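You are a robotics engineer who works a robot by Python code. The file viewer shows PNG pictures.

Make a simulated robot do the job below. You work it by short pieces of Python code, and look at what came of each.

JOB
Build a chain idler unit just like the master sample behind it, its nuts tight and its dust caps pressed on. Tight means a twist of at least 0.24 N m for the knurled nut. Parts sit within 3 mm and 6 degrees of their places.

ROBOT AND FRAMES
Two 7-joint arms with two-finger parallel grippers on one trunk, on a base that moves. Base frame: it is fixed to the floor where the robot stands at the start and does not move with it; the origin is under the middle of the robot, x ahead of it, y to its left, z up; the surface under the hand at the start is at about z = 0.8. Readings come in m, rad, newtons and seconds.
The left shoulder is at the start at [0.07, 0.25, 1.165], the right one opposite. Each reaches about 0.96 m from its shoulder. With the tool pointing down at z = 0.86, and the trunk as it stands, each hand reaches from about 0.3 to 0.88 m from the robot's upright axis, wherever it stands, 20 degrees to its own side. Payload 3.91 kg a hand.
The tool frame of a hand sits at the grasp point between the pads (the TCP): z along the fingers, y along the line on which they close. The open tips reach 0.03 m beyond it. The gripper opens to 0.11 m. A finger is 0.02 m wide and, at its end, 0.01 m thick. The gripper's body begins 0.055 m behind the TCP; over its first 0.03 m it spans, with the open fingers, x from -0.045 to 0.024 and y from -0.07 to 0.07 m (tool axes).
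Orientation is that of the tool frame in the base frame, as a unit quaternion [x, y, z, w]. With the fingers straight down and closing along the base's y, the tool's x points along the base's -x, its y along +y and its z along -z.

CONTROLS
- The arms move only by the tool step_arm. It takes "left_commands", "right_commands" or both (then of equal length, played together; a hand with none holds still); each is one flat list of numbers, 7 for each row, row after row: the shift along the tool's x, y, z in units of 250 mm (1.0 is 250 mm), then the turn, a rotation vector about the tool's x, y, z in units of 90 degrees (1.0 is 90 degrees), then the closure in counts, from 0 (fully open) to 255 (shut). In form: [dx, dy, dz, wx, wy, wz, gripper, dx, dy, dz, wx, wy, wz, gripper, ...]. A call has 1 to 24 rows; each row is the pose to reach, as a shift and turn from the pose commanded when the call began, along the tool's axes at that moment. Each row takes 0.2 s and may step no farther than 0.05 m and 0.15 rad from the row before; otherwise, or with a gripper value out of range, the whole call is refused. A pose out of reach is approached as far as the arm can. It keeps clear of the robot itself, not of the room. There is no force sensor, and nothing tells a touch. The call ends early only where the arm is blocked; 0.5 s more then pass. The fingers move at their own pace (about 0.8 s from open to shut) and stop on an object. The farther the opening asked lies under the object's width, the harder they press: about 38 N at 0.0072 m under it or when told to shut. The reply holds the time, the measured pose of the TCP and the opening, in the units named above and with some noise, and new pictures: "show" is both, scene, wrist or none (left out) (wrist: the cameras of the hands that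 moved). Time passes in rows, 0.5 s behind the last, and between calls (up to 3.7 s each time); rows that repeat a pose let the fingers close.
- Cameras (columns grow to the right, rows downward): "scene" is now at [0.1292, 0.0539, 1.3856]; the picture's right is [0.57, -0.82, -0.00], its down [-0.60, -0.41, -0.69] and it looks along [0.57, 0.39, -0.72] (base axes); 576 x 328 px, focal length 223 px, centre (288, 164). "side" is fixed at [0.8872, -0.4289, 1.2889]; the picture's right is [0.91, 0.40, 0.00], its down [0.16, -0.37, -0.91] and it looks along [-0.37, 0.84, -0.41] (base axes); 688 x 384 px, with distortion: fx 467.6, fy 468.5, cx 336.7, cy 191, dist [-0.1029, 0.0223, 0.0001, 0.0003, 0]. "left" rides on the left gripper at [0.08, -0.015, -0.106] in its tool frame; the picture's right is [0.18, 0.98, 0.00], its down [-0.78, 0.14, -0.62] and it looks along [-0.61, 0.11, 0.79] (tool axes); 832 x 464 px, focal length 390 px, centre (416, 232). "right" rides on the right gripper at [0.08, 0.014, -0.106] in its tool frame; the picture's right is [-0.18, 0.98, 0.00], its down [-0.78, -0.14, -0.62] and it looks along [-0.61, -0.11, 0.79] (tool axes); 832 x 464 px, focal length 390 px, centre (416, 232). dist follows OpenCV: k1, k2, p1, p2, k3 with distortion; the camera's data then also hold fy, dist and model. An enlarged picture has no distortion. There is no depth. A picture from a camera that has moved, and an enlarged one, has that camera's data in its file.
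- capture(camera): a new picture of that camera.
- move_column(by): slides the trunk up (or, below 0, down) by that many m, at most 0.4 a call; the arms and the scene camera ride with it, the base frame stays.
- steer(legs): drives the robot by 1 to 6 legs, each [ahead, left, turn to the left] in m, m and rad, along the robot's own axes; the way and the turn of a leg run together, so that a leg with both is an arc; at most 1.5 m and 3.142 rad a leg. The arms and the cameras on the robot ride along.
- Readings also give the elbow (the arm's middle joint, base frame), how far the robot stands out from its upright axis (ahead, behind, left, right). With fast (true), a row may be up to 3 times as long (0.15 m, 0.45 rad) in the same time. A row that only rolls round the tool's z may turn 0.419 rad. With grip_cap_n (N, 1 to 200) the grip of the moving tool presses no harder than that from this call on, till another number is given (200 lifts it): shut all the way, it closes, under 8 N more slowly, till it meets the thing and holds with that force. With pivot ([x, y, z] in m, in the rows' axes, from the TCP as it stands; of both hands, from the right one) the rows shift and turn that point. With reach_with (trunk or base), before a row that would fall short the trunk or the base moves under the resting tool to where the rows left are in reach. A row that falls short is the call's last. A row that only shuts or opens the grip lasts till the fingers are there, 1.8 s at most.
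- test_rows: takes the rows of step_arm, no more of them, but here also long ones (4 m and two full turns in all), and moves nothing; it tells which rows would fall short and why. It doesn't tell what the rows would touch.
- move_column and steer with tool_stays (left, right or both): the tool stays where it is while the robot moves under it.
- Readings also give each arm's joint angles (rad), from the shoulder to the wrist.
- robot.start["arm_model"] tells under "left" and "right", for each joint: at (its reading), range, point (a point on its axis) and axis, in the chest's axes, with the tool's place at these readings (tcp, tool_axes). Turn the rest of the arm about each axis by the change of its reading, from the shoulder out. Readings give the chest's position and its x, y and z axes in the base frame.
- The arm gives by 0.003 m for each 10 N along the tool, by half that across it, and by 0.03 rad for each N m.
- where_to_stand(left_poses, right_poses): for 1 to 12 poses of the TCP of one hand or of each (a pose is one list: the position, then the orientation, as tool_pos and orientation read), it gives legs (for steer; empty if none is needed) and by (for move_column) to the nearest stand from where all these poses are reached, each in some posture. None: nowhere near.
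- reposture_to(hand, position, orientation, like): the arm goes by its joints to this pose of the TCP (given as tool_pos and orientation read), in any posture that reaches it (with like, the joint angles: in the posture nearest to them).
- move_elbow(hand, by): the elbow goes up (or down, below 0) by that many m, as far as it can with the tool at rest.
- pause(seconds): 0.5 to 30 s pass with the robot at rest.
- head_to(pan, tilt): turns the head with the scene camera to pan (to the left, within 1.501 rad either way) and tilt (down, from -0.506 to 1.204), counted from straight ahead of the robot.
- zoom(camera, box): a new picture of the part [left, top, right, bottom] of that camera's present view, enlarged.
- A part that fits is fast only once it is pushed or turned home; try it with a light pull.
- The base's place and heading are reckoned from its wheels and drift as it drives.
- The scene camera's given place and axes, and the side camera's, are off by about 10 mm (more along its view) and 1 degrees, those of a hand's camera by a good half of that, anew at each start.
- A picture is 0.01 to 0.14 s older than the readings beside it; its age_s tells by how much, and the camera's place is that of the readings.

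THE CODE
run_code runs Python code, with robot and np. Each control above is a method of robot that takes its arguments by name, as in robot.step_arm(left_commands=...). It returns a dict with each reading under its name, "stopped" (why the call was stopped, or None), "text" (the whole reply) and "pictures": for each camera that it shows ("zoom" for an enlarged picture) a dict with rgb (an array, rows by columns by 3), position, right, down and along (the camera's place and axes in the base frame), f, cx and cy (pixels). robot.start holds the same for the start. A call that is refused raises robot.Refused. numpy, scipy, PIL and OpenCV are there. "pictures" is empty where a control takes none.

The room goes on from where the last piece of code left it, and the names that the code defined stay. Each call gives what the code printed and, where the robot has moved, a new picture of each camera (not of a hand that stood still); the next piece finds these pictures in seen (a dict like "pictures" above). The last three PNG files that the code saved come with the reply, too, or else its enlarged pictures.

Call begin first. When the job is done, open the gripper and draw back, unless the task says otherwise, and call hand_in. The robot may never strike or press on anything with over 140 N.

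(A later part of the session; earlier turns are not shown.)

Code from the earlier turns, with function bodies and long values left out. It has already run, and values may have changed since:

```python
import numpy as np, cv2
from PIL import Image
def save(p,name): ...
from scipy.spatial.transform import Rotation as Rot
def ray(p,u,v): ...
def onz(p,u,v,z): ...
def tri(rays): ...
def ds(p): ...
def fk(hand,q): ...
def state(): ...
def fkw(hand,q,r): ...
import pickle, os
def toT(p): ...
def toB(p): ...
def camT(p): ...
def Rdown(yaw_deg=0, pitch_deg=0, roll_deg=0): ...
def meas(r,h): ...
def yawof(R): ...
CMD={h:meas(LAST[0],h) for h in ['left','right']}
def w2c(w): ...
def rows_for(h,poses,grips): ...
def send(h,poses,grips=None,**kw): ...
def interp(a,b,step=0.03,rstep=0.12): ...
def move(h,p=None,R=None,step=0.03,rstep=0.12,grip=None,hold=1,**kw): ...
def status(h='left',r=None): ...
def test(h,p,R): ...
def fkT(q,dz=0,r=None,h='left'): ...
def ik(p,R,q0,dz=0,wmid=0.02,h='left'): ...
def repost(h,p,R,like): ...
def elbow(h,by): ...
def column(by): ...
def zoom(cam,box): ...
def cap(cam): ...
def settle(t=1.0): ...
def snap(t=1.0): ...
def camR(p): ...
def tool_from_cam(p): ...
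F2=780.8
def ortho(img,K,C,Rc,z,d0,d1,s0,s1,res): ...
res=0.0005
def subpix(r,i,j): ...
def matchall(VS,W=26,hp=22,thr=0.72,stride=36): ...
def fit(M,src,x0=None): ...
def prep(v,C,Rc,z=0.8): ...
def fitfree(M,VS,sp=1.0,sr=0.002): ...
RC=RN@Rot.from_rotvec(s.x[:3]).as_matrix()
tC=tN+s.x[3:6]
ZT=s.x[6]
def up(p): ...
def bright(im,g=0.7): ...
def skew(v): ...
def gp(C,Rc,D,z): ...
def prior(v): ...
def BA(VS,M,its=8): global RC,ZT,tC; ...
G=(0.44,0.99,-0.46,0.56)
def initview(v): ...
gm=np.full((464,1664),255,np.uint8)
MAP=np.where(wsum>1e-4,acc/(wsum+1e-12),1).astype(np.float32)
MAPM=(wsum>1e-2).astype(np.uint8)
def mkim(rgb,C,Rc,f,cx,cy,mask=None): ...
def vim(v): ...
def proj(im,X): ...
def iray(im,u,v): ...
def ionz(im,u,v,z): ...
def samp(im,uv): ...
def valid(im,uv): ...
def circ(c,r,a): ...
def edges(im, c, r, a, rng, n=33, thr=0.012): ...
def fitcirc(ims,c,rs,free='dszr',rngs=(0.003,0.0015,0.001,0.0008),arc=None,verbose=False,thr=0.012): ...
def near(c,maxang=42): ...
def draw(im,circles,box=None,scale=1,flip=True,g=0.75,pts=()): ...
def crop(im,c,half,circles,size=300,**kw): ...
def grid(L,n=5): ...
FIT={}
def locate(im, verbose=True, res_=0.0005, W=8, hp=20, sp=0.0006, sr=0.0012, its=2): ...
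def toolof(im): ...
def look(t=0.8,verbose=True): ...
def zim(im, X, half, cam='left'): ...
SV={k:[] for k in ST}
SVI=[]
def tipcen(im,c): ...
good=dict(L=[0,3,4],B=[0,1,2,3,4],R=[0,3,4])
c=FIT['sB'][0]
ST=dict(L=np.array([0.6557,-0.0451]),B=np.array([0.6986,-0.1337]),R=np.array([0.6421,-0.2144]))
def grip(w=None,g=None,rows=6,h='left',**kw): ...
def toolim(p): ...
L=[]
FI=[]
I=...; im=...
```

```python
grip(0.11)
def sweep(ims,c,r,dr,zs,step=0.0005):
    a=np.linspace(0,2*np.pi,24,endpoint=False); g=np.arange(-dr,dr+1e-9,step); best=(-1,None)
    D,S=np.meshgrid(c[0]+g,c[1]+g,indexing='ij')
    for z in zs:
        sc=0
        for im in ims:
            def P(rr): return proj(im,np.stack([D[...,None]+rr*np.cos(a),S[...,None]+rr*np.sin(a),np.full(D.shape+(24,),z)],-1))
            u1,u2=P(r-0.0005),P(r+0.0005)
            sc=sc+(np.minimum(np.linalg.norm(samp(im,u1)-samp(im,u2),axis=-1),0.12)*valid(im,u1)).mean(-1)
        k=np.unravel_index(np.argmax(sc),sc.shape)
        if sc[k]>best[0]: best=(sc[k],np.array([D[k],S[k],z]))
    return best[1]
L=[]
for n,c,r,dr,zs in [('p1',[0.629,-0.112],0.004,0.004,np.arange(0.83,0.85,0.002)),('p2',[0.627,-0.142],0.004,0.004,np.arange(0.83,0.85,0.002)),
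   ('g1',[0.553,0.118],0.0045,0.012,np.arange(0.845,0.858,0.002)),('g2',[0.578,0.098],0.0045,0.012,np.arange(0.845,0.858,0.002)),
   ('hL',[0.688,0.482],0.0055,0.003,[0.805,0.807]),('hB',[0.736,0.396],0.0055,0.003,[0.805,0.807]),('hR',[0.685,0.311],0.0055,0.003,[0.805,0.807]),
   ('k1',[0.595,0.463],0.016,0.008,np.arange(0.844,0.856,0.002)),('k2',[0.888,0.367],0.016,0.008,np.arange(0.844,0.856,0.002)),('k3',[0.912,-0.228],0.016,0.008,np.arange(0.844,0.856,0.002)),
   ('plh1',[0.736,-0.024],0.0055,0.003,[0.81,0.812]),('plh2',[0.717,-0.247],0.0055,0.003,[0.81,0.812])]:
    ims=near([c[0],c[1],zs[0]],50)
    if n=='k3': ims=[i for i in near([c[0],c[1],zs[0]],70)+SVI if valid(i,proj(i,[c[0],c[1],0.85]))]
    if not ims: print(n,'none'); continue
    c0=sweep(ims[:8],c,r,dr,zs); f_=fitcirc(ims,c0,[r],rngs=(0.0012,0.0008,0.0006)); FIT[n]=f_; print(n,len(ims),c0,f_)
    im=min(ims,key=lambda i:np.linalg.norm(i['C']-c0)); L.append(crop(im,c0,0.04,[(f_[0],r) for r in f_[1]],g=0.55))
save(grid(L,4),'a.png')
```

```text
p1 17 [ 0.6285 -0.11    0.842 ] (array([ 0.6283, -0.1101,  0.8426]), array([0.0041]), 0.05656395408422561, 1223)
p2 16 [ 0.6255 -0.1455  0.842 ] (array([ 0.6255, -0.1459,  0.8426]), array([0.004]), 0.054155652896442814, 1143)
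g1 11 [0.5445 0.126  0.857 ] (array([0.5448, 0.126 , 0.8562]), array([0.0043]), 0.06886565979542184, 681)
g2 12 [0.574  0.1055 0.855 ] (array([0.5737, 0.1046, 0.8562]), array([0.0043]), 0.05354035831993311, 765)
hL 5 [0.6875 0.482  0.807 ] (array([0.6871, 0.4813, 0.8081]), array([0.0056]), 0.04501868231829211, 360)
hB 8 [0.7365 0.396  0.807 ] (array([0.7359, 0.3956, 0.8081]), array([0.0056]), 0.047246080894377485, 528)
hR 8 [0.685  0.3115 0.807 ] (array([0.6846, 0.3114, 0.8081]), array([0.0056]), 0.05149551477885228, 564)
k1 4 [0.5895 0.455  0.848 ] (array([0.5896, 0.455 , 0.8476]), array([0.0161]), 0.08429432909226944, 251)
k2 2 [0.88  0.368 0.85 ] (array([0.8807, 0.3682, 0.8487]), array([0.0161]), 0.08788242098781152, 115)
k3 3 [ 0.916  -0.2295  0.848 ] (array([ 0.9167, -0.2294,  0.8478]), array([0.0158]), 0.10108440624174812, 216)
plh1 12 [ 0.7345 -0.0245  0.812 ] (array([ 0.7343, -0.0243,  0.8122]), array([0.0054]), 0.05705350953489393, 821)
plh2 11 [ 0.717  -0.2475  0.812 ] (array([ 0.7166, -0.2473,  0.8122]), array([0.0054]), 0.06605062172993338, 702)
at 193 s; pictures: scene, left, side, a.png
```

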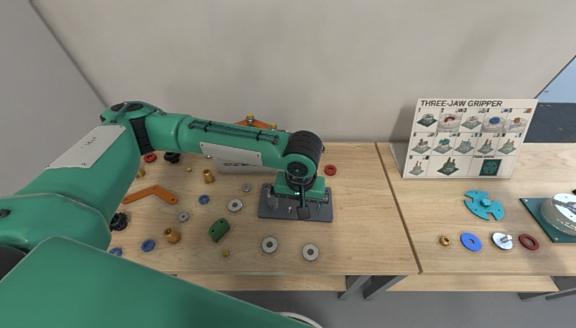

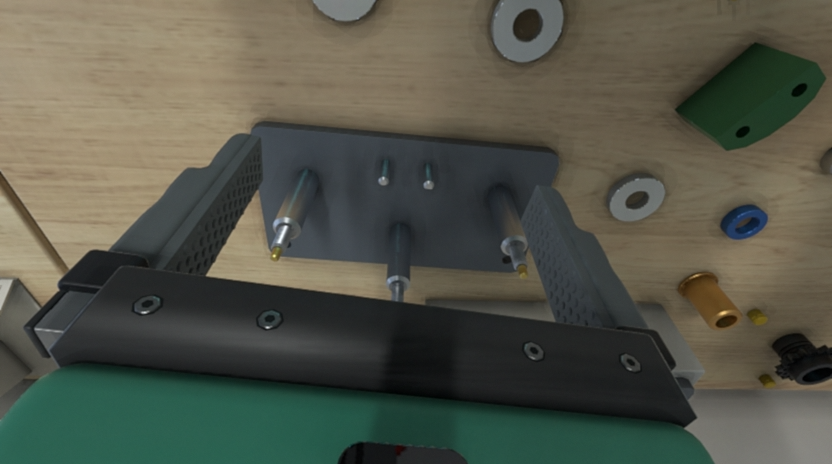

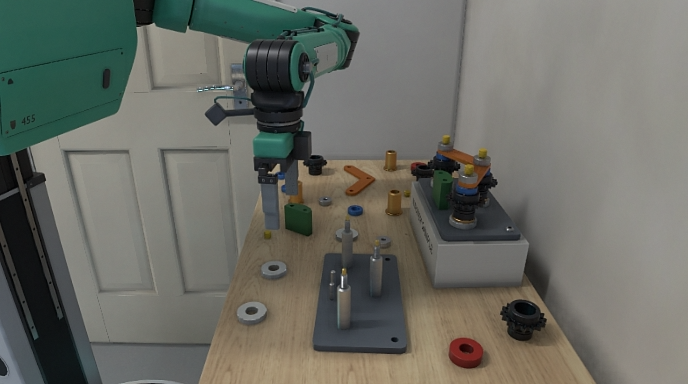

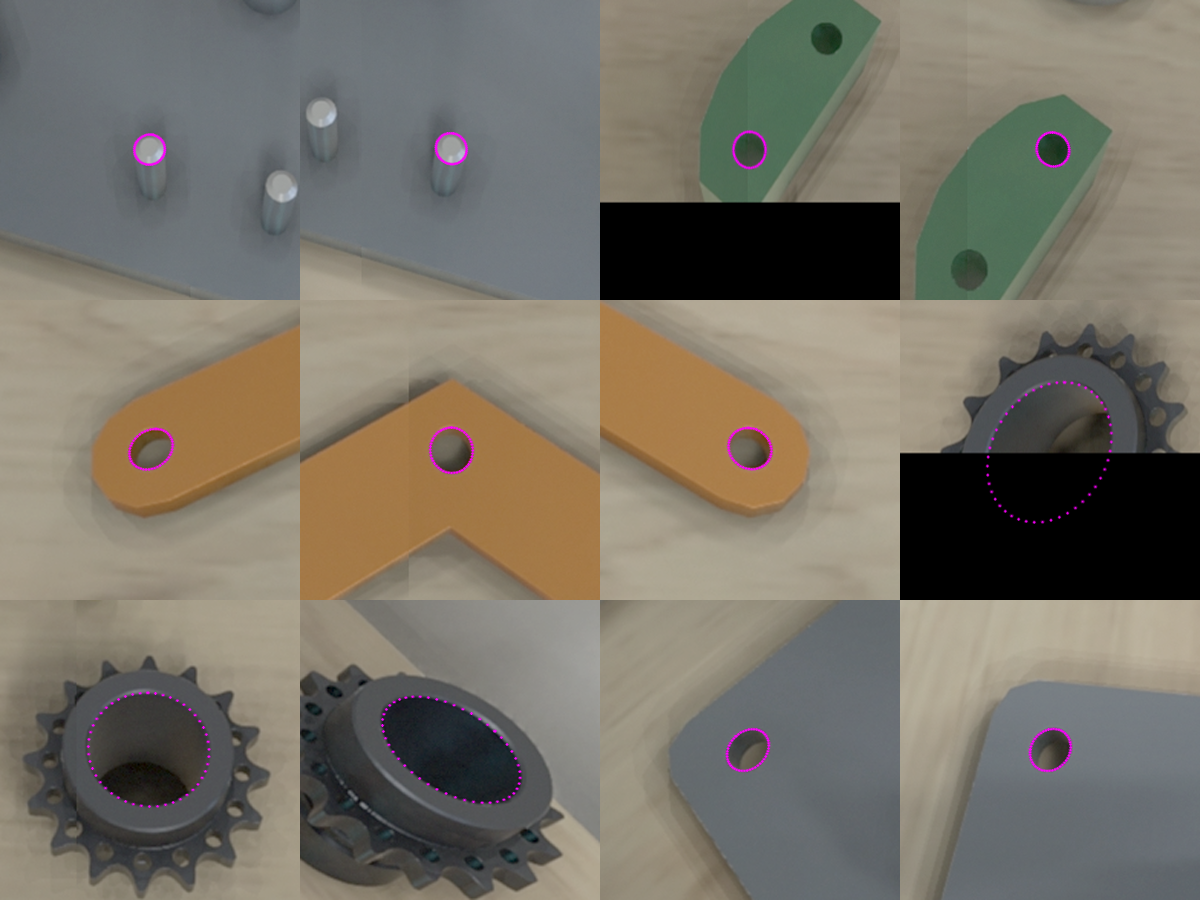

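```python
g1,g2=FIT['g1'][0],FIT['g2'][0]; gc=(g1+g2)/2; ga=(g2-g1)/np.linalg.norm(g2-g1); gn=np.array([-ga[1],ga[0],0]); print(gc,ga,gn,np.linalg.norm(g2-g1))
def rect(im,o,ex,ey,hx,hy,res=0.0001,g=0.6):
    a=np.arange(-hx,hx,res);b=np.arange(-hy,hy,res);A,B=np.meshgrid(a,b[::-1])
    uv=(proj(im,o+A[...,None]*ex+B[...,None]*ey)-0.5).astype(np.float32)
    I=bright(cv2.remap(im['rgb'],uv[...,0],uv[...,1],cv2.INTER_CUBIC),g)
    for k in np.arange(-0.1,0.1001,0.01):
        for l in np.arange(-0.1,0.1001,0.01):
            cv2.drawMarker(I,(int(round((k+hx)/res)),int(round((hy-l)/res))-1),(255,0,0),cv2.MARKER_CROSS,14 if abs(k)+abs(l)<1e-6 else 6,1)
    return I
ims=sorted(near(gc,40),key=lambda i:np.linalg.norm((i['C']-gc)[:2]))
save(grid([rect(i,gc,ga,gn,0.04,0.025) for i in ims[:4]],2),'a.png')
for dz in [0,-0.1,-0.15]:
  print('dz',dz)
  for n,p in dict(plate=[0.66,-0.13,0.90],wash=[0.49,-0.17,0.83],cap2=[0.493,0.088,0.83],bl3=[0.5,0.43,0.83],cap3=[0.963,0.383,0.83],sp3=[0.917,-0.23,0.866],n3=[0.906,0.232,0.83],k2=[0.88,0.368,0.866],u3=[0.808,0.484,0.86]).items():
    q,e=ik(np.array(p),Rdown(-10),np.array([1.3,0.8,-1.6,1.9,1.3,-1.4,1.0]),dz); print(n,q.round(2),'%.3f'%e,fkT(q,dz)[2][3].round(2))
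```

```text
[0.5593 0.1153 0.8562] [ 0.8039 -0.5947  0.0002] [0.5947 0.8039 0.    ] 0.035970282483870346
dz 0
plate [ 1.2   0.57 -1.65  1.75  1.21 -1.36  1.36] 0.000 [0.63 0.23 1.17]
wash [ 0.96  0.41 -1.71  1.93  0.91 -1.43  1.73] 0.000 [0.59 0.18 1.08]
cap2 [ 0.5   1.11 -1.33  2.25  0.74 -1.31  1.33] 0.000 [0.46 0.44 1.13]
bl3 [ 0.04  1.77 -1.21  1.93  1.25 -0.41  0.55] 0.000 [0.38 0.51 1.36]
cap3 [ 1.1   0.64 -1.    0.11  1.26 -1.19 -0.46] 0.229 [0.61 0.26 1.16]
sp3 [ 1.23 -0.15 -1.17  0.11  1.09 -1.25  0.38] 0.170 [ 0.59 -0.05  1.17]
n3 [ 0.97  0.82 -1.23  0.89  1.33 -1.24  0.17] 0.000 [0.57 0.33 1.14]
k2 [ 0.93  1.04 -1.17  0.92  1.42 -1.25 -0.03] 0.000 [0.53 0.4  1.18]
u3 [ 0.66  1.23 -0.98  0.99  1.5  -1.19 -0.19] 0.000 [0.47 0.46 1.19]
dz -0.1
plate [ 1.45  0.6  -1.71  1.86  1.42 -1.4   1.41] 0.000 [0.64 0.23 1.16]
wash [ 1.26  0.41 -1.79  2.09  1.15 -1.42  1.87] 0.000 [0.64 0.16 1.08]
cap2 [ 0.81  1.21 -1.44  2.45  0.95 -1.41  1.4 ] 0.000 [0.48 0.45 1.09]
bl3 [ 0.3   2.   -1.33  2.09  1.49 -0.52  0.33] 0.000 [0.33 0.5  1.34]
cap3 [ 1.2   0.74 -1.05  0.28  1.25 -1.38 -0.37] 0.001 [0.61 0.29 1.1 ]
sp3 [ 1.34 -0.04 -1.35  0.34  1.28 -1.43  0.5 ] 0.001 [ 0.62 -0.02  1.11]
n3 [ 1.17  0.95 -1.38  1.09  1.43 -1.34  0.26] 0.000 [0.57 0.37 1.11]
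k2 [ 1.15  1.16 -1.32  1.09  1.49 -1.37  0.05] 0.000 [0.52 0.43 1.13]
u3 [ 0.88  1.37 -1.12  1.15  1.55 -1.31 -0.12] 0.000 [0.45 0.48 1.15]
dz -0.15
plate [ 1.57  0.61 -1.73  1.89  1.52 -1.42  1.41] 0.000 [0.65 0.24 1.15]
wash [ 1.41  0.4  -1.8   2.15  1.29 -1.41  1.91] 0.000 [0.65 0.16 1.09]
cap2 [ 0.88  1.24 -1.36  2.51  1.09 -1.49  1.4 ] 0.051 [0.48 0.45 1.06]
bl3 [ 0.55  2.09 -1.41  2.15  1.58 -0.69  0.22] 0.000 [0.28 0.5  1.31]
cap3 [ 1.27  0.84 -1.25  0.47  1.4  -1.44 -0.27] 0.000 [0.6  0.33 1.07]
sp3 [ 1.42  0.02 -1.44  0.47  1.39 -1.49  0.57] 0.000 [0.63 0.01 1.09]
n3 [ 1.28  0.99 -1.44  1.15  1.47 -1.4   0.29] 0.000 [0.57 0.38 1.08]
k2 [ 1.28  1.19 -1.4   1.14  1.52 -1.44  0.06] 0.000 [0.52 0.44 1.11]
u3 [ 1.02  1.42 -1.19  1.2   1.56 -1.39 -0.11] 0.000 [0.44 0.49 1.12]
at 193 s; pictures: a.png
```

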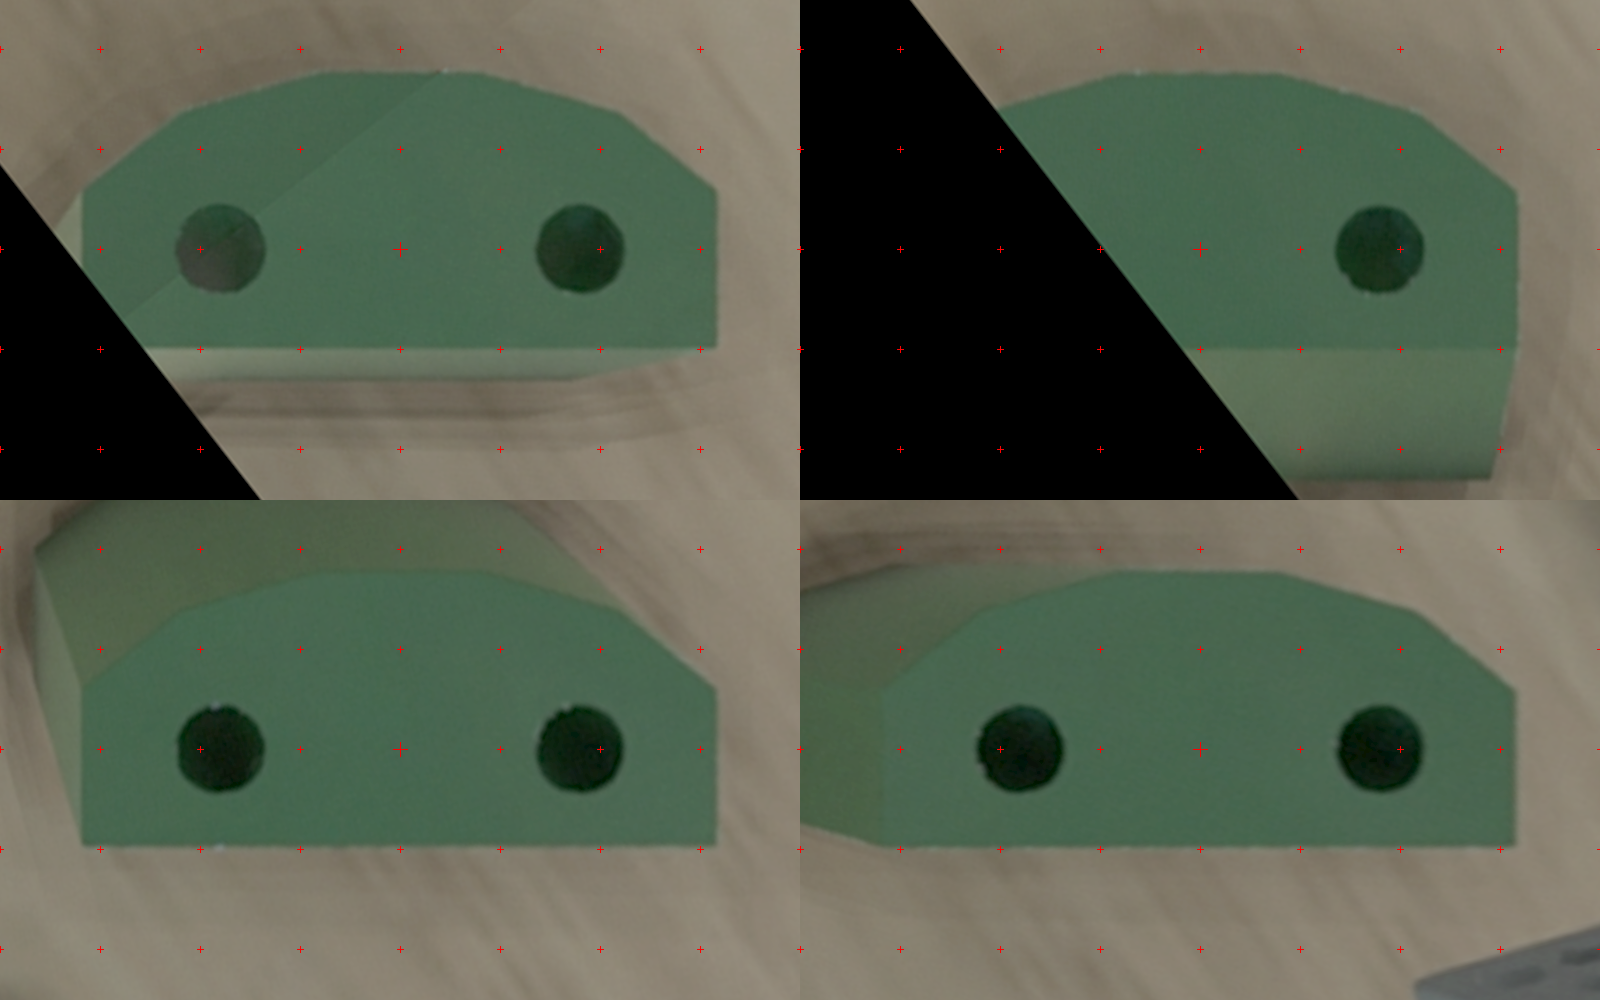

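```python
def err_of(p,R,im):
    pt,Rt=toolof(im); return np.array(p)-pt, Rot.from_matrix(R@Rt.T).as_rotvec()
def servo(p,R,tol=0.0003,rtol=0.003,n=5,verbose=True):
    for i in range(n+1):
        im=look(verbose=False); e,w=err_of(p,R,im)
        if verbose: print('  servo n=%d err mm'%im['n'],(e*1000).round(2),'mrad',(w*1000).round(1))
        if (np.abs(e).max()<tol and np.abs(w).max()<rtol) or i==n: return im
        assert np.linalg.norm(e)<0.008
        move('left',CMD['left'][0]+e,Rot.from_rotvec(w).as_matrix()@CMD['left'][1])
Rg=Rdown(np.degrees(np.arctan2(gn[1],gn[0])))
pg=gc+gn*(-0.0015); 
move('left',[0.56,0.0,1.0],Rdown(10))
move('left',[pg[0],pg[1],0.93],Rg,grip=w2c(0.08)); status()
im=servo([pg[0],pg[1],0.93],Rg,tol=0.00015,rtol=0.001)
```

```text
left pos [0.5587 0.1138 0.9298] yaw 53.7 err mm [ 0.35 -0.31 -0.2 ] deg [ 0.36 -0.03  0.16] w 0.0799 elb [0.477 0.464 1.222] q [ 0.95  1.26 -1.5   2.31  1.08 -1.32  2.34]
  servo n=233 err mm [-1.07  0.61  0.37] mrad [-4.9 -0.9 -2.6]
  servo n=226 err mm [ 0.74 -0.07 -0.29] mrad [ 3.2 -2.  -2.6]
  servo n=238 err mm [ 0.32  0.23 -0.06] mrad [1.7 5.1 6.6]
  servo n=230 err mm [ 0.27 -0.19  0.46] mrad [ 1.5 -4.4 -1.9]
  servo n=227 err mm [-0.32 -0.51 -0.01] mrad [ 1.1  2.9 -2.2]
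  servo n=237 err mm [-0.07  0.21 -0.51] mrad [ 0.7  3.3 -1.9]
at 205 s; pictures: scene, left, side, 342_zoom.png, 346_zoom.png, 347_zoom.png
```

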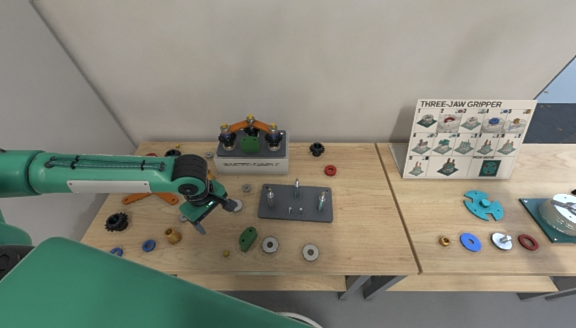

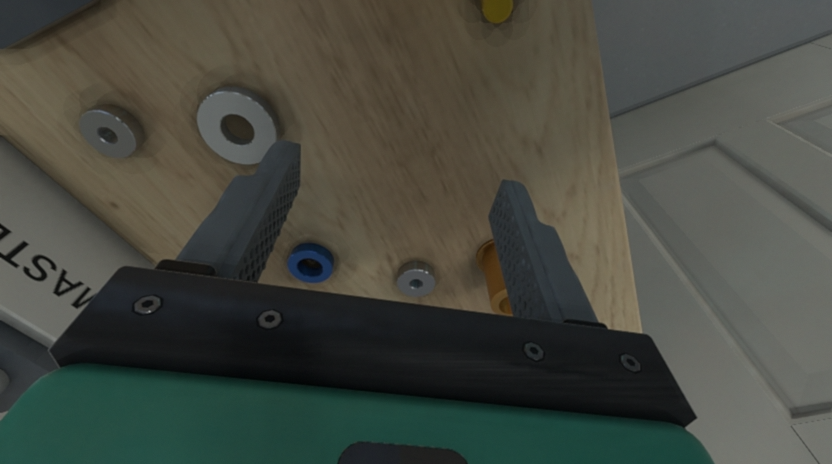

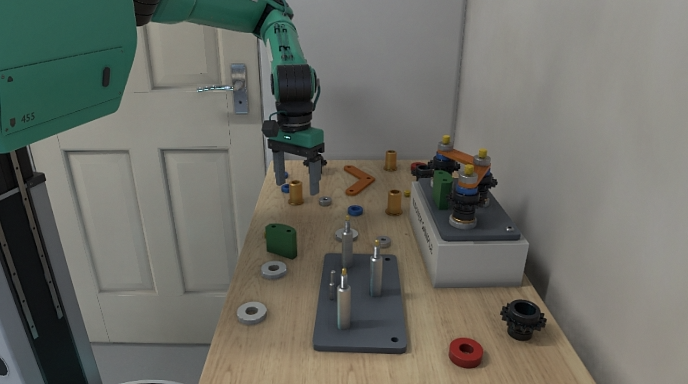

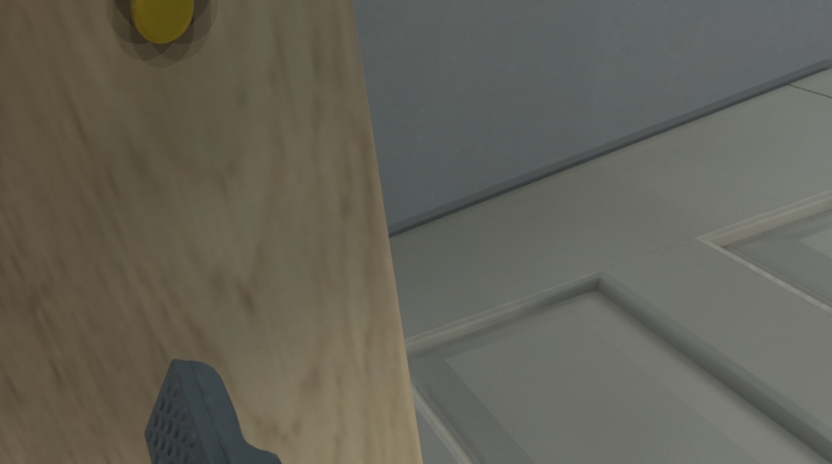

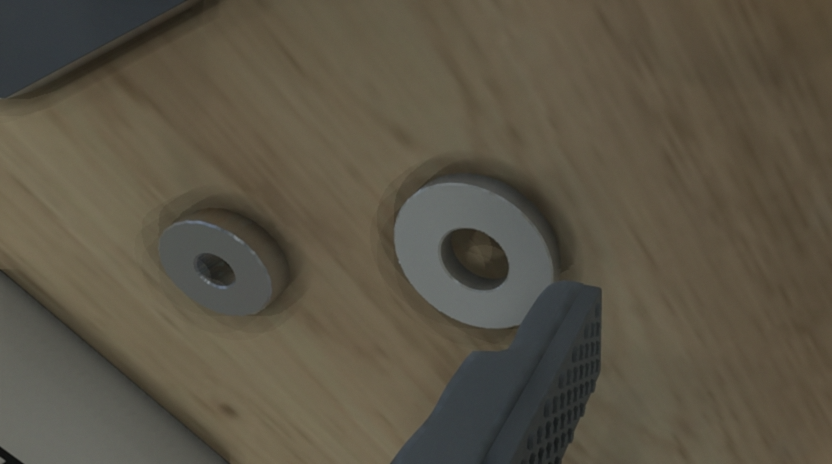

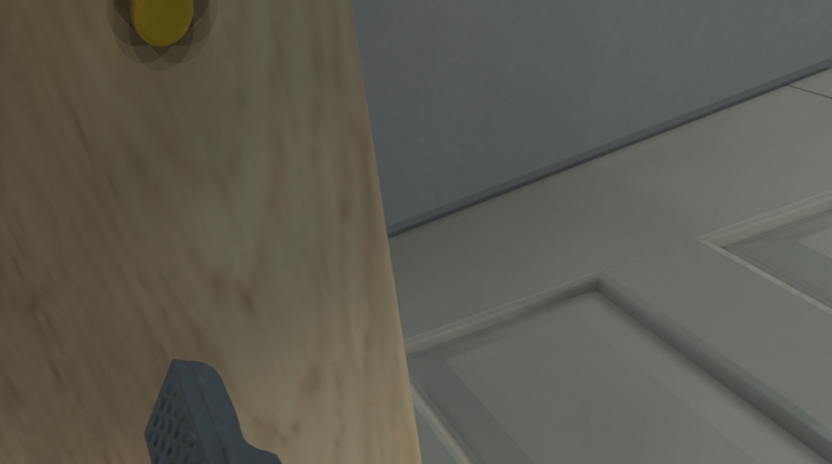

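```python
import glob
fs=sorted(glob.glob('*_zoom.png'),key=lambda f:int(f.split('_')[0])); print(fs[-16:]); print(sorted(os.listdir('.'))[-5:],os.getcwd())
L=[cv2.resize(np.array(Image.open(f).convert('RGB')),None,fx=0.4,fy=0.4) for f in fs[-12:]]
save(grid(L,4),'a.png')
move('left',[0.54,0.05,1.0],Rdown(-10),grip=0); im1=look(); 
save(im1['v']['full'],'b.png')
save(zoom('scene',[90,130,350,278]),'c.png')
```

```text
[]
['b.png', 'c.png', 'now.json', 'pics', 'printed.txt'] /workdir/runs/start0
Traceback (most recent call last):
  File "code39", line 5, in <module>
    save(grid(L,4),'a.png')
         ~~~~^^^^^
  File "code31", line 75, in grid
    return np.vstack([np.hstack(L[i:i+n]) for i in range(0,len(L),n)])
           ~~~~~~~~~^^^^^^^^^^^^^^^^^^^^^^^^^^^^^^^^^^^^^^^^^^^^^^^^^^
ValueError: need at least one array to concatenate
at 205 s; pictures: none, as the robot has not moved
```

```python
move('left',[0.558,0.114,1.0]); move('left',[0.54,0.03,1.0],Rdown(-10),grip=0); im1=look(); 
save(im1['v']['full'],'b.png')
save(zoom('scene',[90,130,350,278]),'c.png')
```

```text
locate n 712 med 0.08 dC [0.65 0.36 0.45] dR [-0.2 -0.1 -0.1]
at 209 s; pictures: scene, left, side, b.png, c.png
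```

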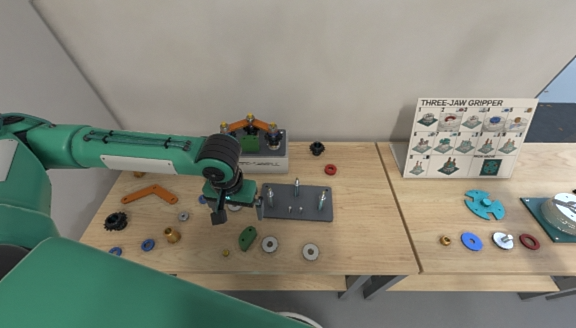

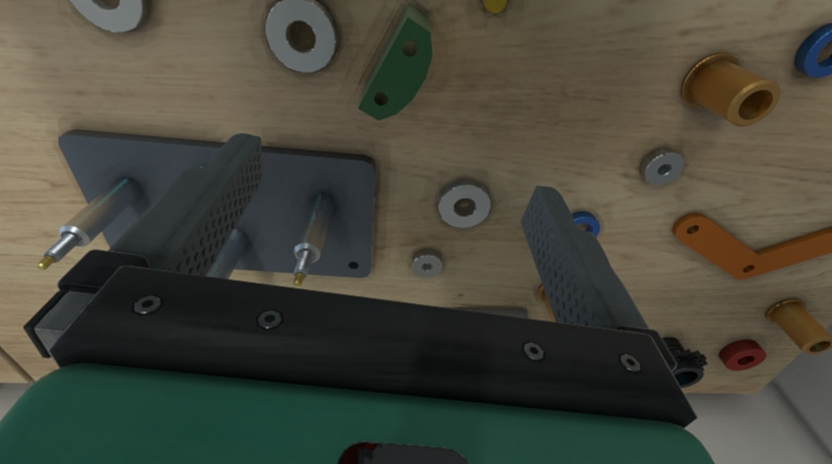

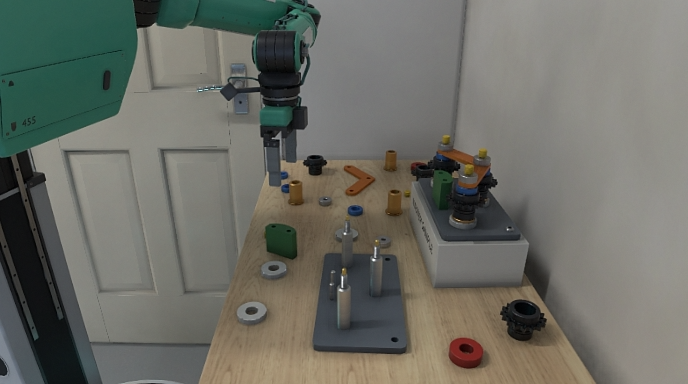

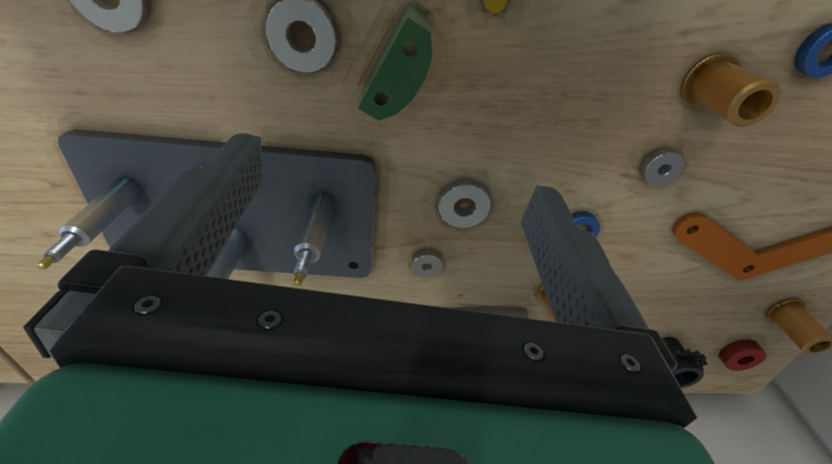

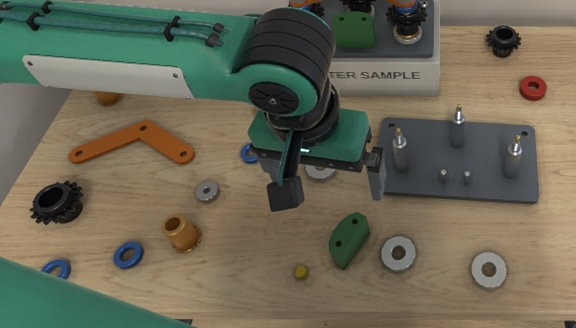

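```python
def findc(im,c,r,dr=0.006,z=None,free='ds'):
    c0=sweep([im],c,r,dr,[c[2]],step=0.0004); return fitcirc([im],c0,[r],free=free,rngs=(0.001,0.0007,0.0005))
a=ionz(im1,410*2,48*2,0.8562); b=ionz(im1,381*2,99*2,0.8562)
g1=findc(im1,a,0.0043,0.002)[0]; g2=findc(im1,b,0.0043,0.002)[0]
gc=(g1+g2)/2; ga=(g2-g1)/np.linalg.norm(g2-g1); gn=np.array([-ga[1],ga[0],0]); print(gc,gn,np.linalg.norm(g2-g1))
for n,r in [('w2',0.024),('w3',0.024),('n1',0.0159),('n2',0.0159)]:
    print(n,(findc(im1,FIT[n][0],r,0.003)[0]-FIT[n][0])*1000)
yg=np.degrees(np.arctan2(gn[1],gn[0])); print(yg); Rg=Rdown(yg); pg=gc-gn*0.0015
move('left',[pg[0],pg[1],0.99],Rg,grip=w2c(0.08)); move('left',[pg[0],pg[1],0.91]); status()
im=servo([pg[0],pg[1],0.91],Rg,tol=0.0005,rtol=0.005,n=2)
z=zim(im,gc,0.04); a=findc(z,g1,0.0043,0.002); b=findc(z,g2,0.0043,0.002); print(a,b)
save(draw(z,[(g1,0.0043),(g2,0.0043)]),'a.png')
```

```text
[0.5298 0.0225 0.8562] [0.5123 0.8588 0.    ] 0.035719633917542334
w2 [-0.0961  0.0103  0.    ]
w3 [ 0.0069 -0.0132  0.    ]
n1 [-3. -3.  0.]
n2 [ 0.0237 -0.0213  0.    ]
59.18444565531406
left pos [0.5288 0.0212 0.9113] yaw 59.1 err mm [-0.26  0.03  1.3 ] deg [ 0.   -0.   -0.07] w 0.08 elb [0.537 0.387 1.157] q [ 0.92  0.99 -1.51  2.3   0.98 -1.45  2.67]
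  servo n=63 err mm [-0.31 -0.84 -1.98] mrad [-0.8 -0.3  2.2]
  servo n=55 err mm [-0.78  1.03  1.18] mrad [-1.6  0.2  2.1]
  servo n=57 err mm [ 0.44  0.85 -0.29] mrad [-1.8  0.2  2.5]
(array([0.5144, 0.0319, 0.8562]), array([0.0043]), 0.11381410673608466, 72) (array([0.5451, 0.0134, 0.8562]), array([0.0043]), 0.137732755364895, 72)
at 216 s; pictures: scene, left, side, a.png
```

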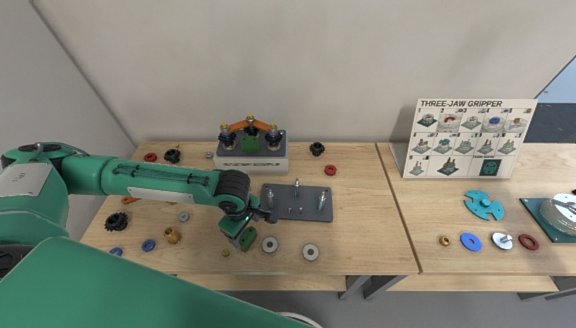

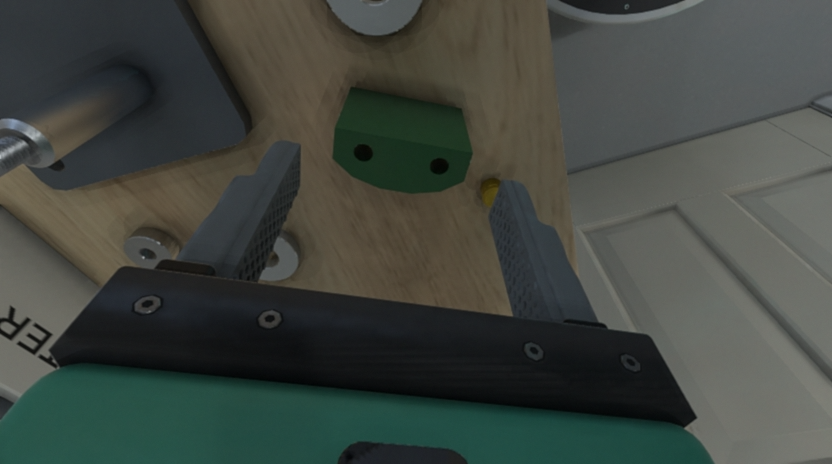

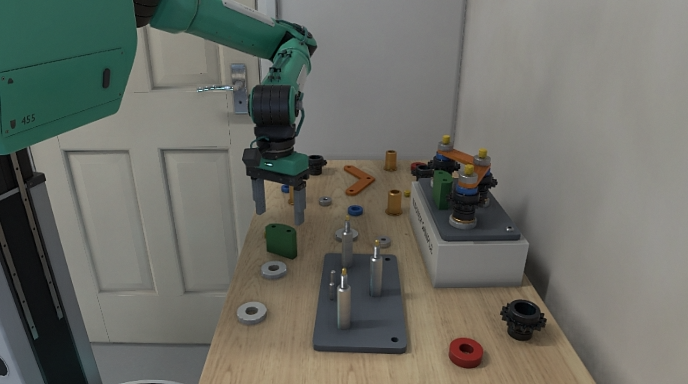

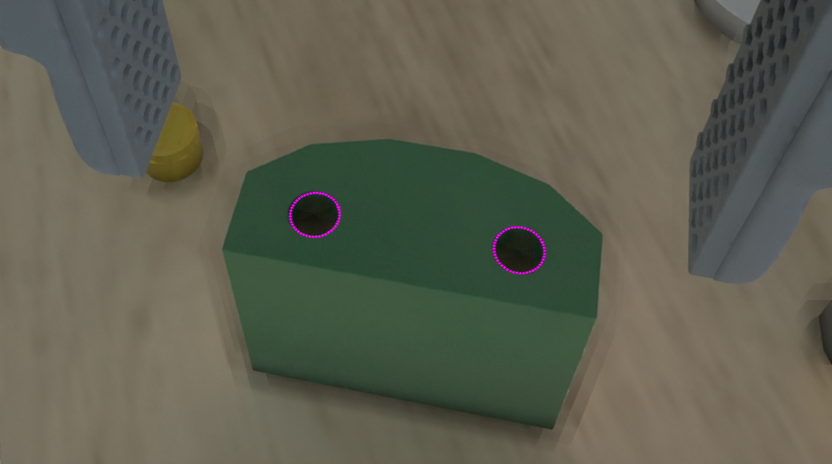

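```python
move('left',[CMD['left'][0][0],CMD['left'][0][1],0.866],step=0.015); status()
im=look(); print(toolof(im)[0],pg)
w=grip(0.050,rows=6); print('w',w)
im=look(); print(toolof(im)[0]); 
move('left',CMD['left'][0]+[0,0,0.012],step=0.004); move('left',[CMD['left'][0][0],CMD['left'][0][1],0.99],step=0.02); status()
def held(X,half):
    z=zim(toolim(cap('left')),X,half); return z
z=held([0,0,0.02],0.04)
save(draw(z,[([-0.0015,0.018,0.01],0.0043),([-0.0015,-0.018,0.01],0.0043)]),'a.png')
```

```text
left pos [0.5293 0.0211 0.8662] yaw 59.1 err mm [ 1.33 -0.28  0.2 ] deg [ 0.14  0.   -0.31] w 0.08 elb [0.532 0.383 1.136] q [ 0.85  0.96 -1.54  2.22  0.89 -1.39  2.66]
  locate n 26 med 0.1 dC [-0.5  -0.49 -0.06] dR [-0.3  0.5 -0.3]
[0.529  0.0206 0.8664] [0.529  0.0212 0.8562]
w 0.0635
  locate n 28 med 0.1 dC [-0.25 -0.45  0.01] dR [-0.2  0.3 -0.4]
[0.5287 0.0206 0.8658]
left pos [0.5264 0.0206 0.9883] yaw 59.7 err mm [-1.58 -0.77 -1.7 ] deg [0.36 0.07 0.26] w 0.0635 elb [0.544 0.39  1.188] q [ 1.04  1.01 -1.42  2.41  1.16 -1.58  2.72]
at 224 s; pictures: scene, left, side, a.png
```

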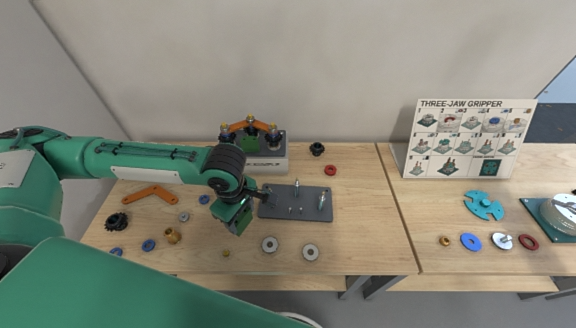

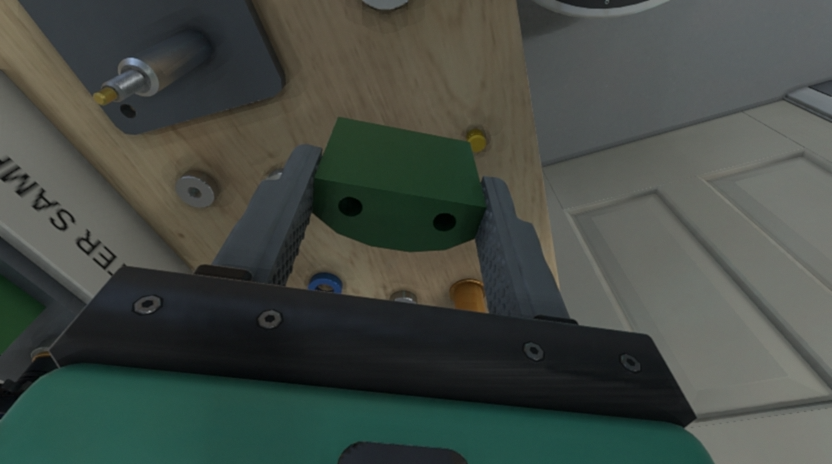

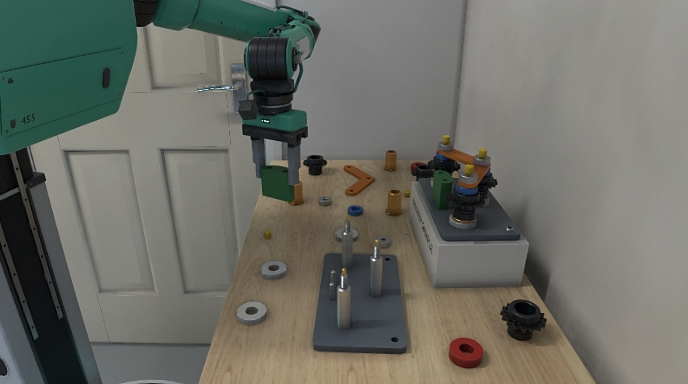

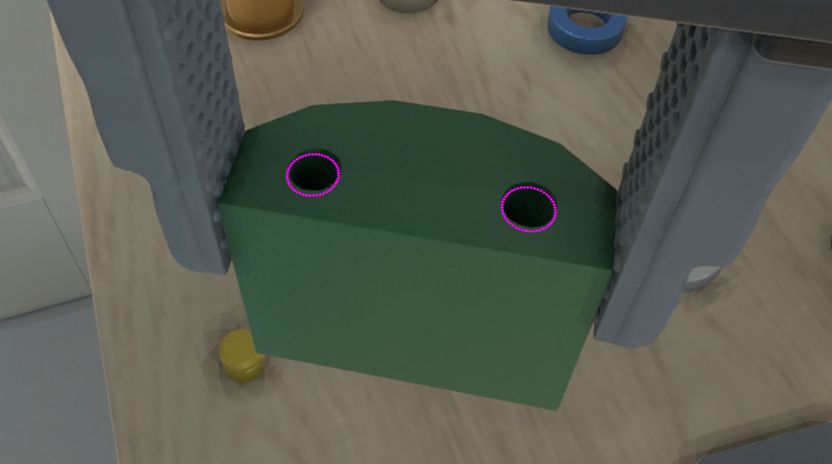

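```python
h1=findc(z,[-0.002,0.018,0.0096],0.0043,0.002)[0]; h2=findc(z,[-0.002,-0.018,0.0096],0.0043,0.002)[0]; print(h1,h2)
print(ionz(z,832-258,464-352,0.0655),ionz(z,832-559,464-409,0.0655),ionz(z,832-221,464-202,0.0096),ionz(z,832-611,464-268,0.0096))
p1,p2=FIT['p1'][0],FIT['p2'][0]; pc=(p1+p2)/2
yp=np.degrees(np.arctan2((ST['R']-ST['L'])[0],-(ST['R']-ST['L'])[1])); print(pc,yp,np.degrees(np.arctan2((p2-p1)[0],-(p2-p1)[1])))
Rp=Rdown(yp); hb=(h1+h2)/2
tgt=pc-Rp@hb; tgt[2]=0.0
move('left',[0.56,-0.08,1.01],Rdown(10)); move('left',tgt+[0,0,1.01],Rp); move('left',tgt+[0,0,0.935],step=0.02); status()
base=CMD['left'][0].copy()
for d in [[0,0,0],[0,0,0],[0,0,0],[0.5,0,0],[1,0,0],[1.5,0,0],[1,0,0],[0.5,0,0],[0,0,0],[0,0.5,0],[0,1,0],[0,0,0]]:
    move('left',base+np.array(d)/1000); im=look(verbose=False); e,w=err_of(base,Rp,im); print(d,im['n'],(-e*1000).round(2),(-w*1000).round(1),((im['v']['tool'][0]-base)*1000).round(2))
save(im['v']['full'],'a.png')
```

```text
[-0.0024  0.0179  0.0096] [-0.0022 -0.018   0.0096]
[0.0071 0.0314 0.0655] [ 0.0073 -0.0321  0.0655] [0.007  0.0313 0.0096] [ 0.0073 -0.0314  0.0096]
[ 0.6269 -0.128   0.8426] -4.592752184245307 -4.55731113266067
left pos [ 0.6228 -0.1268  0.9341] yaw -4.6 err mm [-1.82  0.9  -0.9 ] deg [0.06 0.22 0.01] w 0.0635 elb [0.619 0.242 1.164] q [ 1.17  0.6  -1.55  1.9   1.19 -1.49  1.54]
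[0, 0, 0] 333 [-0.4   0.27  0.1 ] [ 3.1  3.5 -1.7] [-1.69  0.95 -0.8 ]
[0, 0, 0] 335 [-0.44  0.26  0.08] [ 3.2  3.4 -1.7] [-1.73  0.86 -0.8 ]
[0, 0, 0] 330 [-0.43  0.28  0.08] [ 3.2  3.4 -1.8] [-1.73  0.86 -0.8 ]
[0.5, 0, 0] 333 [0.4  0.01 0.19] [ 3.2  4.2 -1.7] [0.55 0.76 0.7 ]
[1, 0, 0] 322 [1.09 0.93 0.21] [ 3.1  4.1 -1.7] [0.2  0.48 0.2 ]
[1.5, 0, 0] 339 [ 1.7  -0.28  0.22] [ 3.1  3.4 -1.8] [0.81 1.3  0.  ]
[1, 0, 0] 329 [1.17 0.51 0.3 ] [ 3.   4.3 -1.8] [1.49 0.86 1.1 ]
[0.5, 0, 0] 318 [0.51 0.15 0.31] [ 3.1  4.1 -1.8] [ 0.65  0.26 -0.2 ]
[0, 0, 0] 334 [ 0.17 -0.13  0.02] [ 3.3  3.7 -1.7] [-0.28 -0.51 -0.9 ]
[0, 0.5, 0] 318 [-0.15  0.84 -0.  ] [ 3.   3.8 -1.8] [-0.72  2.04 -0.1 ]
[0, 1, 0] 317 [-0.17  0.81  0.04] [ 3.   3.7 -1.8] [-0.72  2.04 -0.1 ]
[0, 0, 0] 325 [-0.16  0.8   0.03] [ 3.   3.7 -1.8] [-0.72  2.04 -0.1 ]
at 245 s; pictures: scene, left, side, a.png
```

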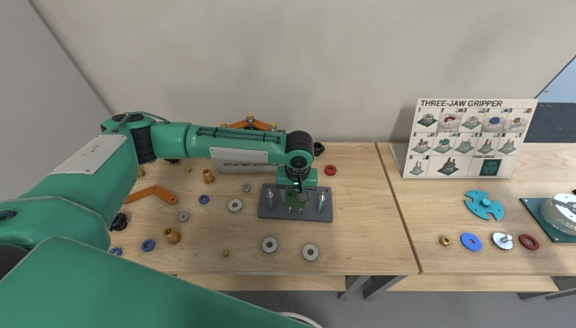

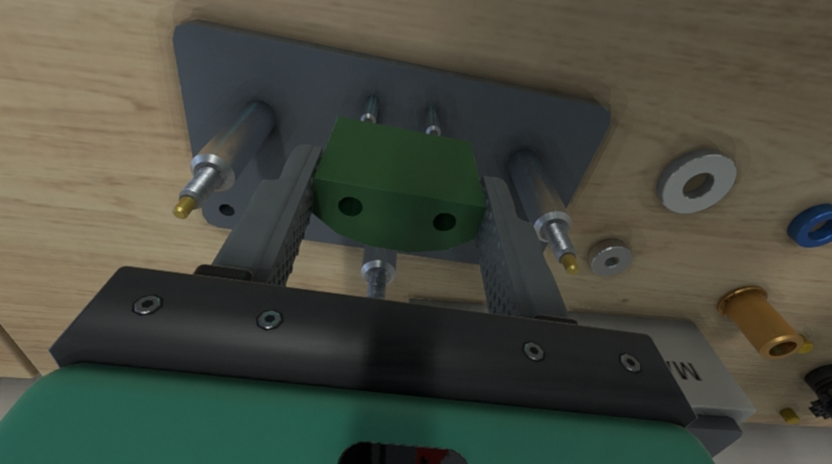

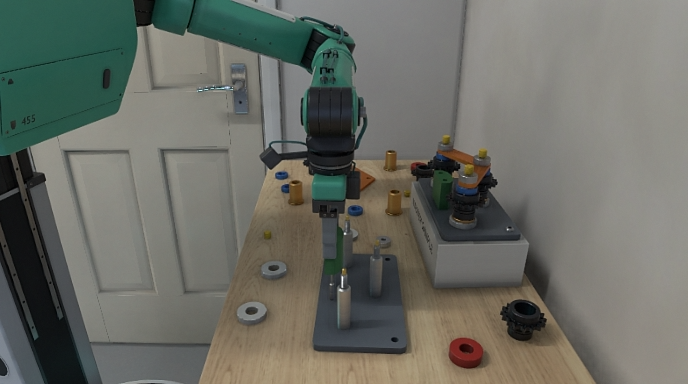

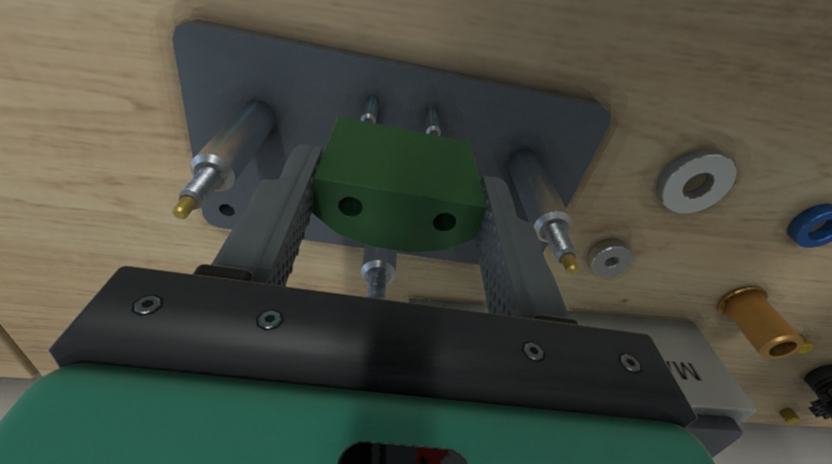

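```python
def align(pt,Xw,R,tol=0.00035,n=6,gain=0.8,rtol=0.006,verbose=True,ztol=0.001):
    # bring the tool-frame point pt to Xw
    pt=np.array(pt,float)
    for i in range(n+1):
        im=look(0.6,verbose=False); p_,R_=toolof(im); e=np.array(Xw)-(p_+R_@pt); w=Rot.from_matrix(R@R_.T).as_rotvec()
        if verbose: print('  align n=%d err mm'%im['n'],(e*1000).round(2),'mrad',(w*1000).round(1))
        if (np.linalg.norm(e[:2])<tol and abs(e[2])<ztol and np.abs(w).max()<rtol) or i==n: return im
        assert np.linalg.norm(e)<0.008
        w=w*0.8*(np.abs(w)>0.003); p0,R0=CMD['left']; R1=Rot.from_rotvec(w).as_matrix()@R0
        move('left',p0+e*gain+R0@pt-R1@pt,R1)
def descend(dz,chunk=0.005,step=0.0015,lim=0.003,verbose=True,vis=False):
    n=int(np.ceil(abs(dz)/chunk-1e-9)); out=[]
    for i in range(n):
        r=move('left',CMD['left'][0]-[0,0,dz/n],step=step)
        p=toolof(look(0.5,verbose=False))[0] if vis else meas(r,'left')[0]
        lag=(p-CMD['left'][0]); out.append((round(p[2],4),(lag*1000).round(1).tolist()))
        if lag[2]>lim: print('  CONTACT',out); return False
    if verbose: print('  down',out)
    return True
hb=np.array([-0.0024,-0.0002,0.0655])
move('left',CMD['left'][0]-[0,0,0.021],step=0.01)
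im=align(hb,[pc[0],pc[1],0.848],Rp)
ok=descend(0.012,chunk=0.003,vis=True)
save(zoom('side',[295,235,385,315]),'a.png')
```

```text
align n=261 err mm [-0.47 -0.04 -0.31] mrad [-3.1 -4.7  1.7]
  align n=258 err mm [-0.13  0.27 -0.35] mrad [4.5 4.1 1.8]
  down [(np.float64(0.9105), [-0.1, 0.7, -0.2]), (np.float64(0.9075), [0.4, 0.6, -0.3]), (np.float64(0.9039), [0.1, 0.2, -0.9]), (np.float64(0.9016), [0.1, 0.2, -0.1])]
at 253 s; pictures: scene, left, side, a.png
```

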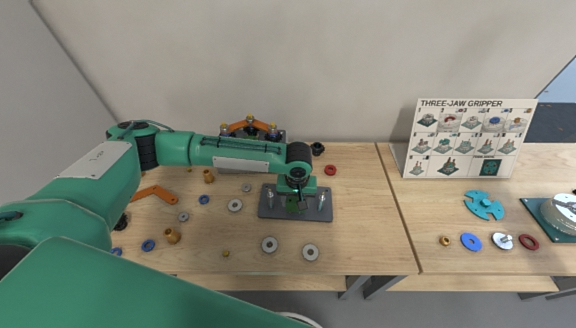

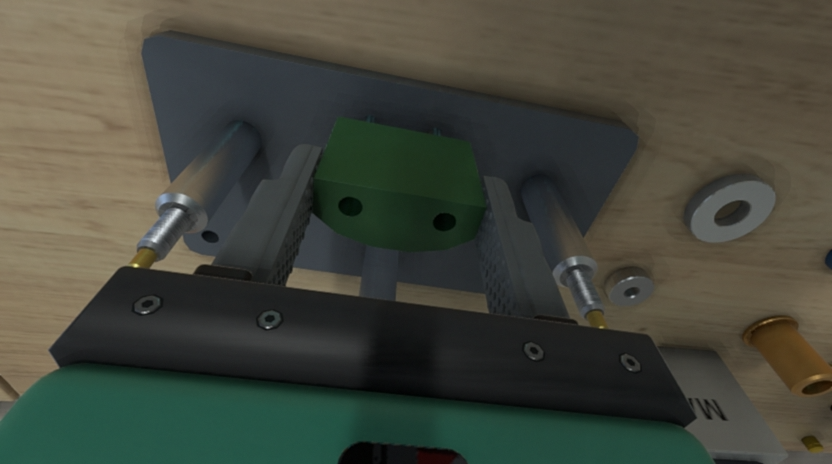

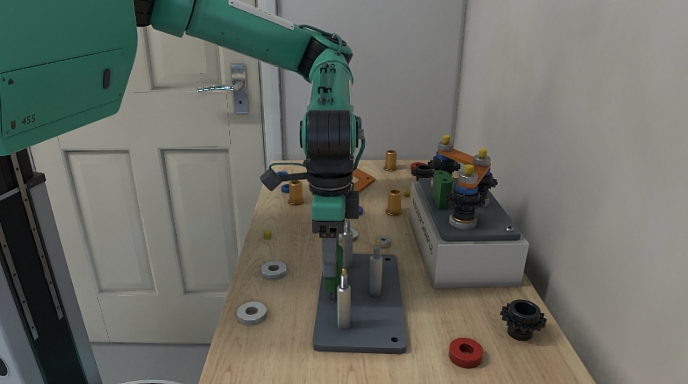

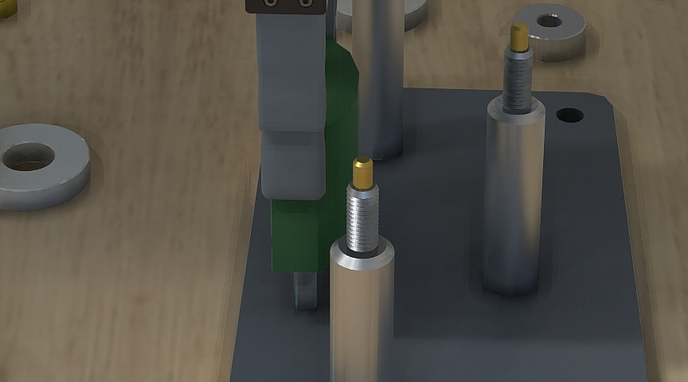

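```python
ok=descend(CMD['left'][0][2]-0.8762,chunk=0.005,vis=True)
print(grip(0.074))
move('left',CMD['left'][0]+[0,0,0.03],step=0.01); move('left',[0.60,-0.13,1.0]); 
im=look(); z=zim(im,[pc[0],pc[1],0.85],0.05)
print(findc(z,[p1[0],p1[1],0.868],0.0043,0.002),findc(z,[p2[0],p2[1],0.868],0.0043,0.002),p1,p2)
save(draw(z,[([p1[0],p1[1],0.868],0.0043),([p2[0],p2[1],0.868],0.0043)]),'a.png')
```

```text
down [(np.float64(0.8971), [0.2, -0.0, -0.4]), (np.float64(0.8931), [0.3, -0.1, -0.1]), (np.float64(0.8881), [0.3, -0.0, -0.9]), (np.float64(0.8843), [0.2, -0.1, -0.4]), (np.float64(0.8803), [0.2, -0.0, -0.2]), (np.float64(0.8778), [0.4, -0.2, 1.6])]
0.0747
  locate n 768 med 0.05 dC [ 0.44  0.97 -0.74] dR [-1.   0.2  1.6]
(array([ 0.6285, -0.1103,  0.868 ]), array([0.0043]), 0.11059009571872833, 72) (array([ 0.6253, -0.1461,  0.868 ]), array([0.0043]), 0.10412077007697883, 72) [ 0.6283 -0.1101  0.8426] [ 0.6255 -0.1459  0.8426]
at 266 s; pictures: scene, left, side, a.png
```

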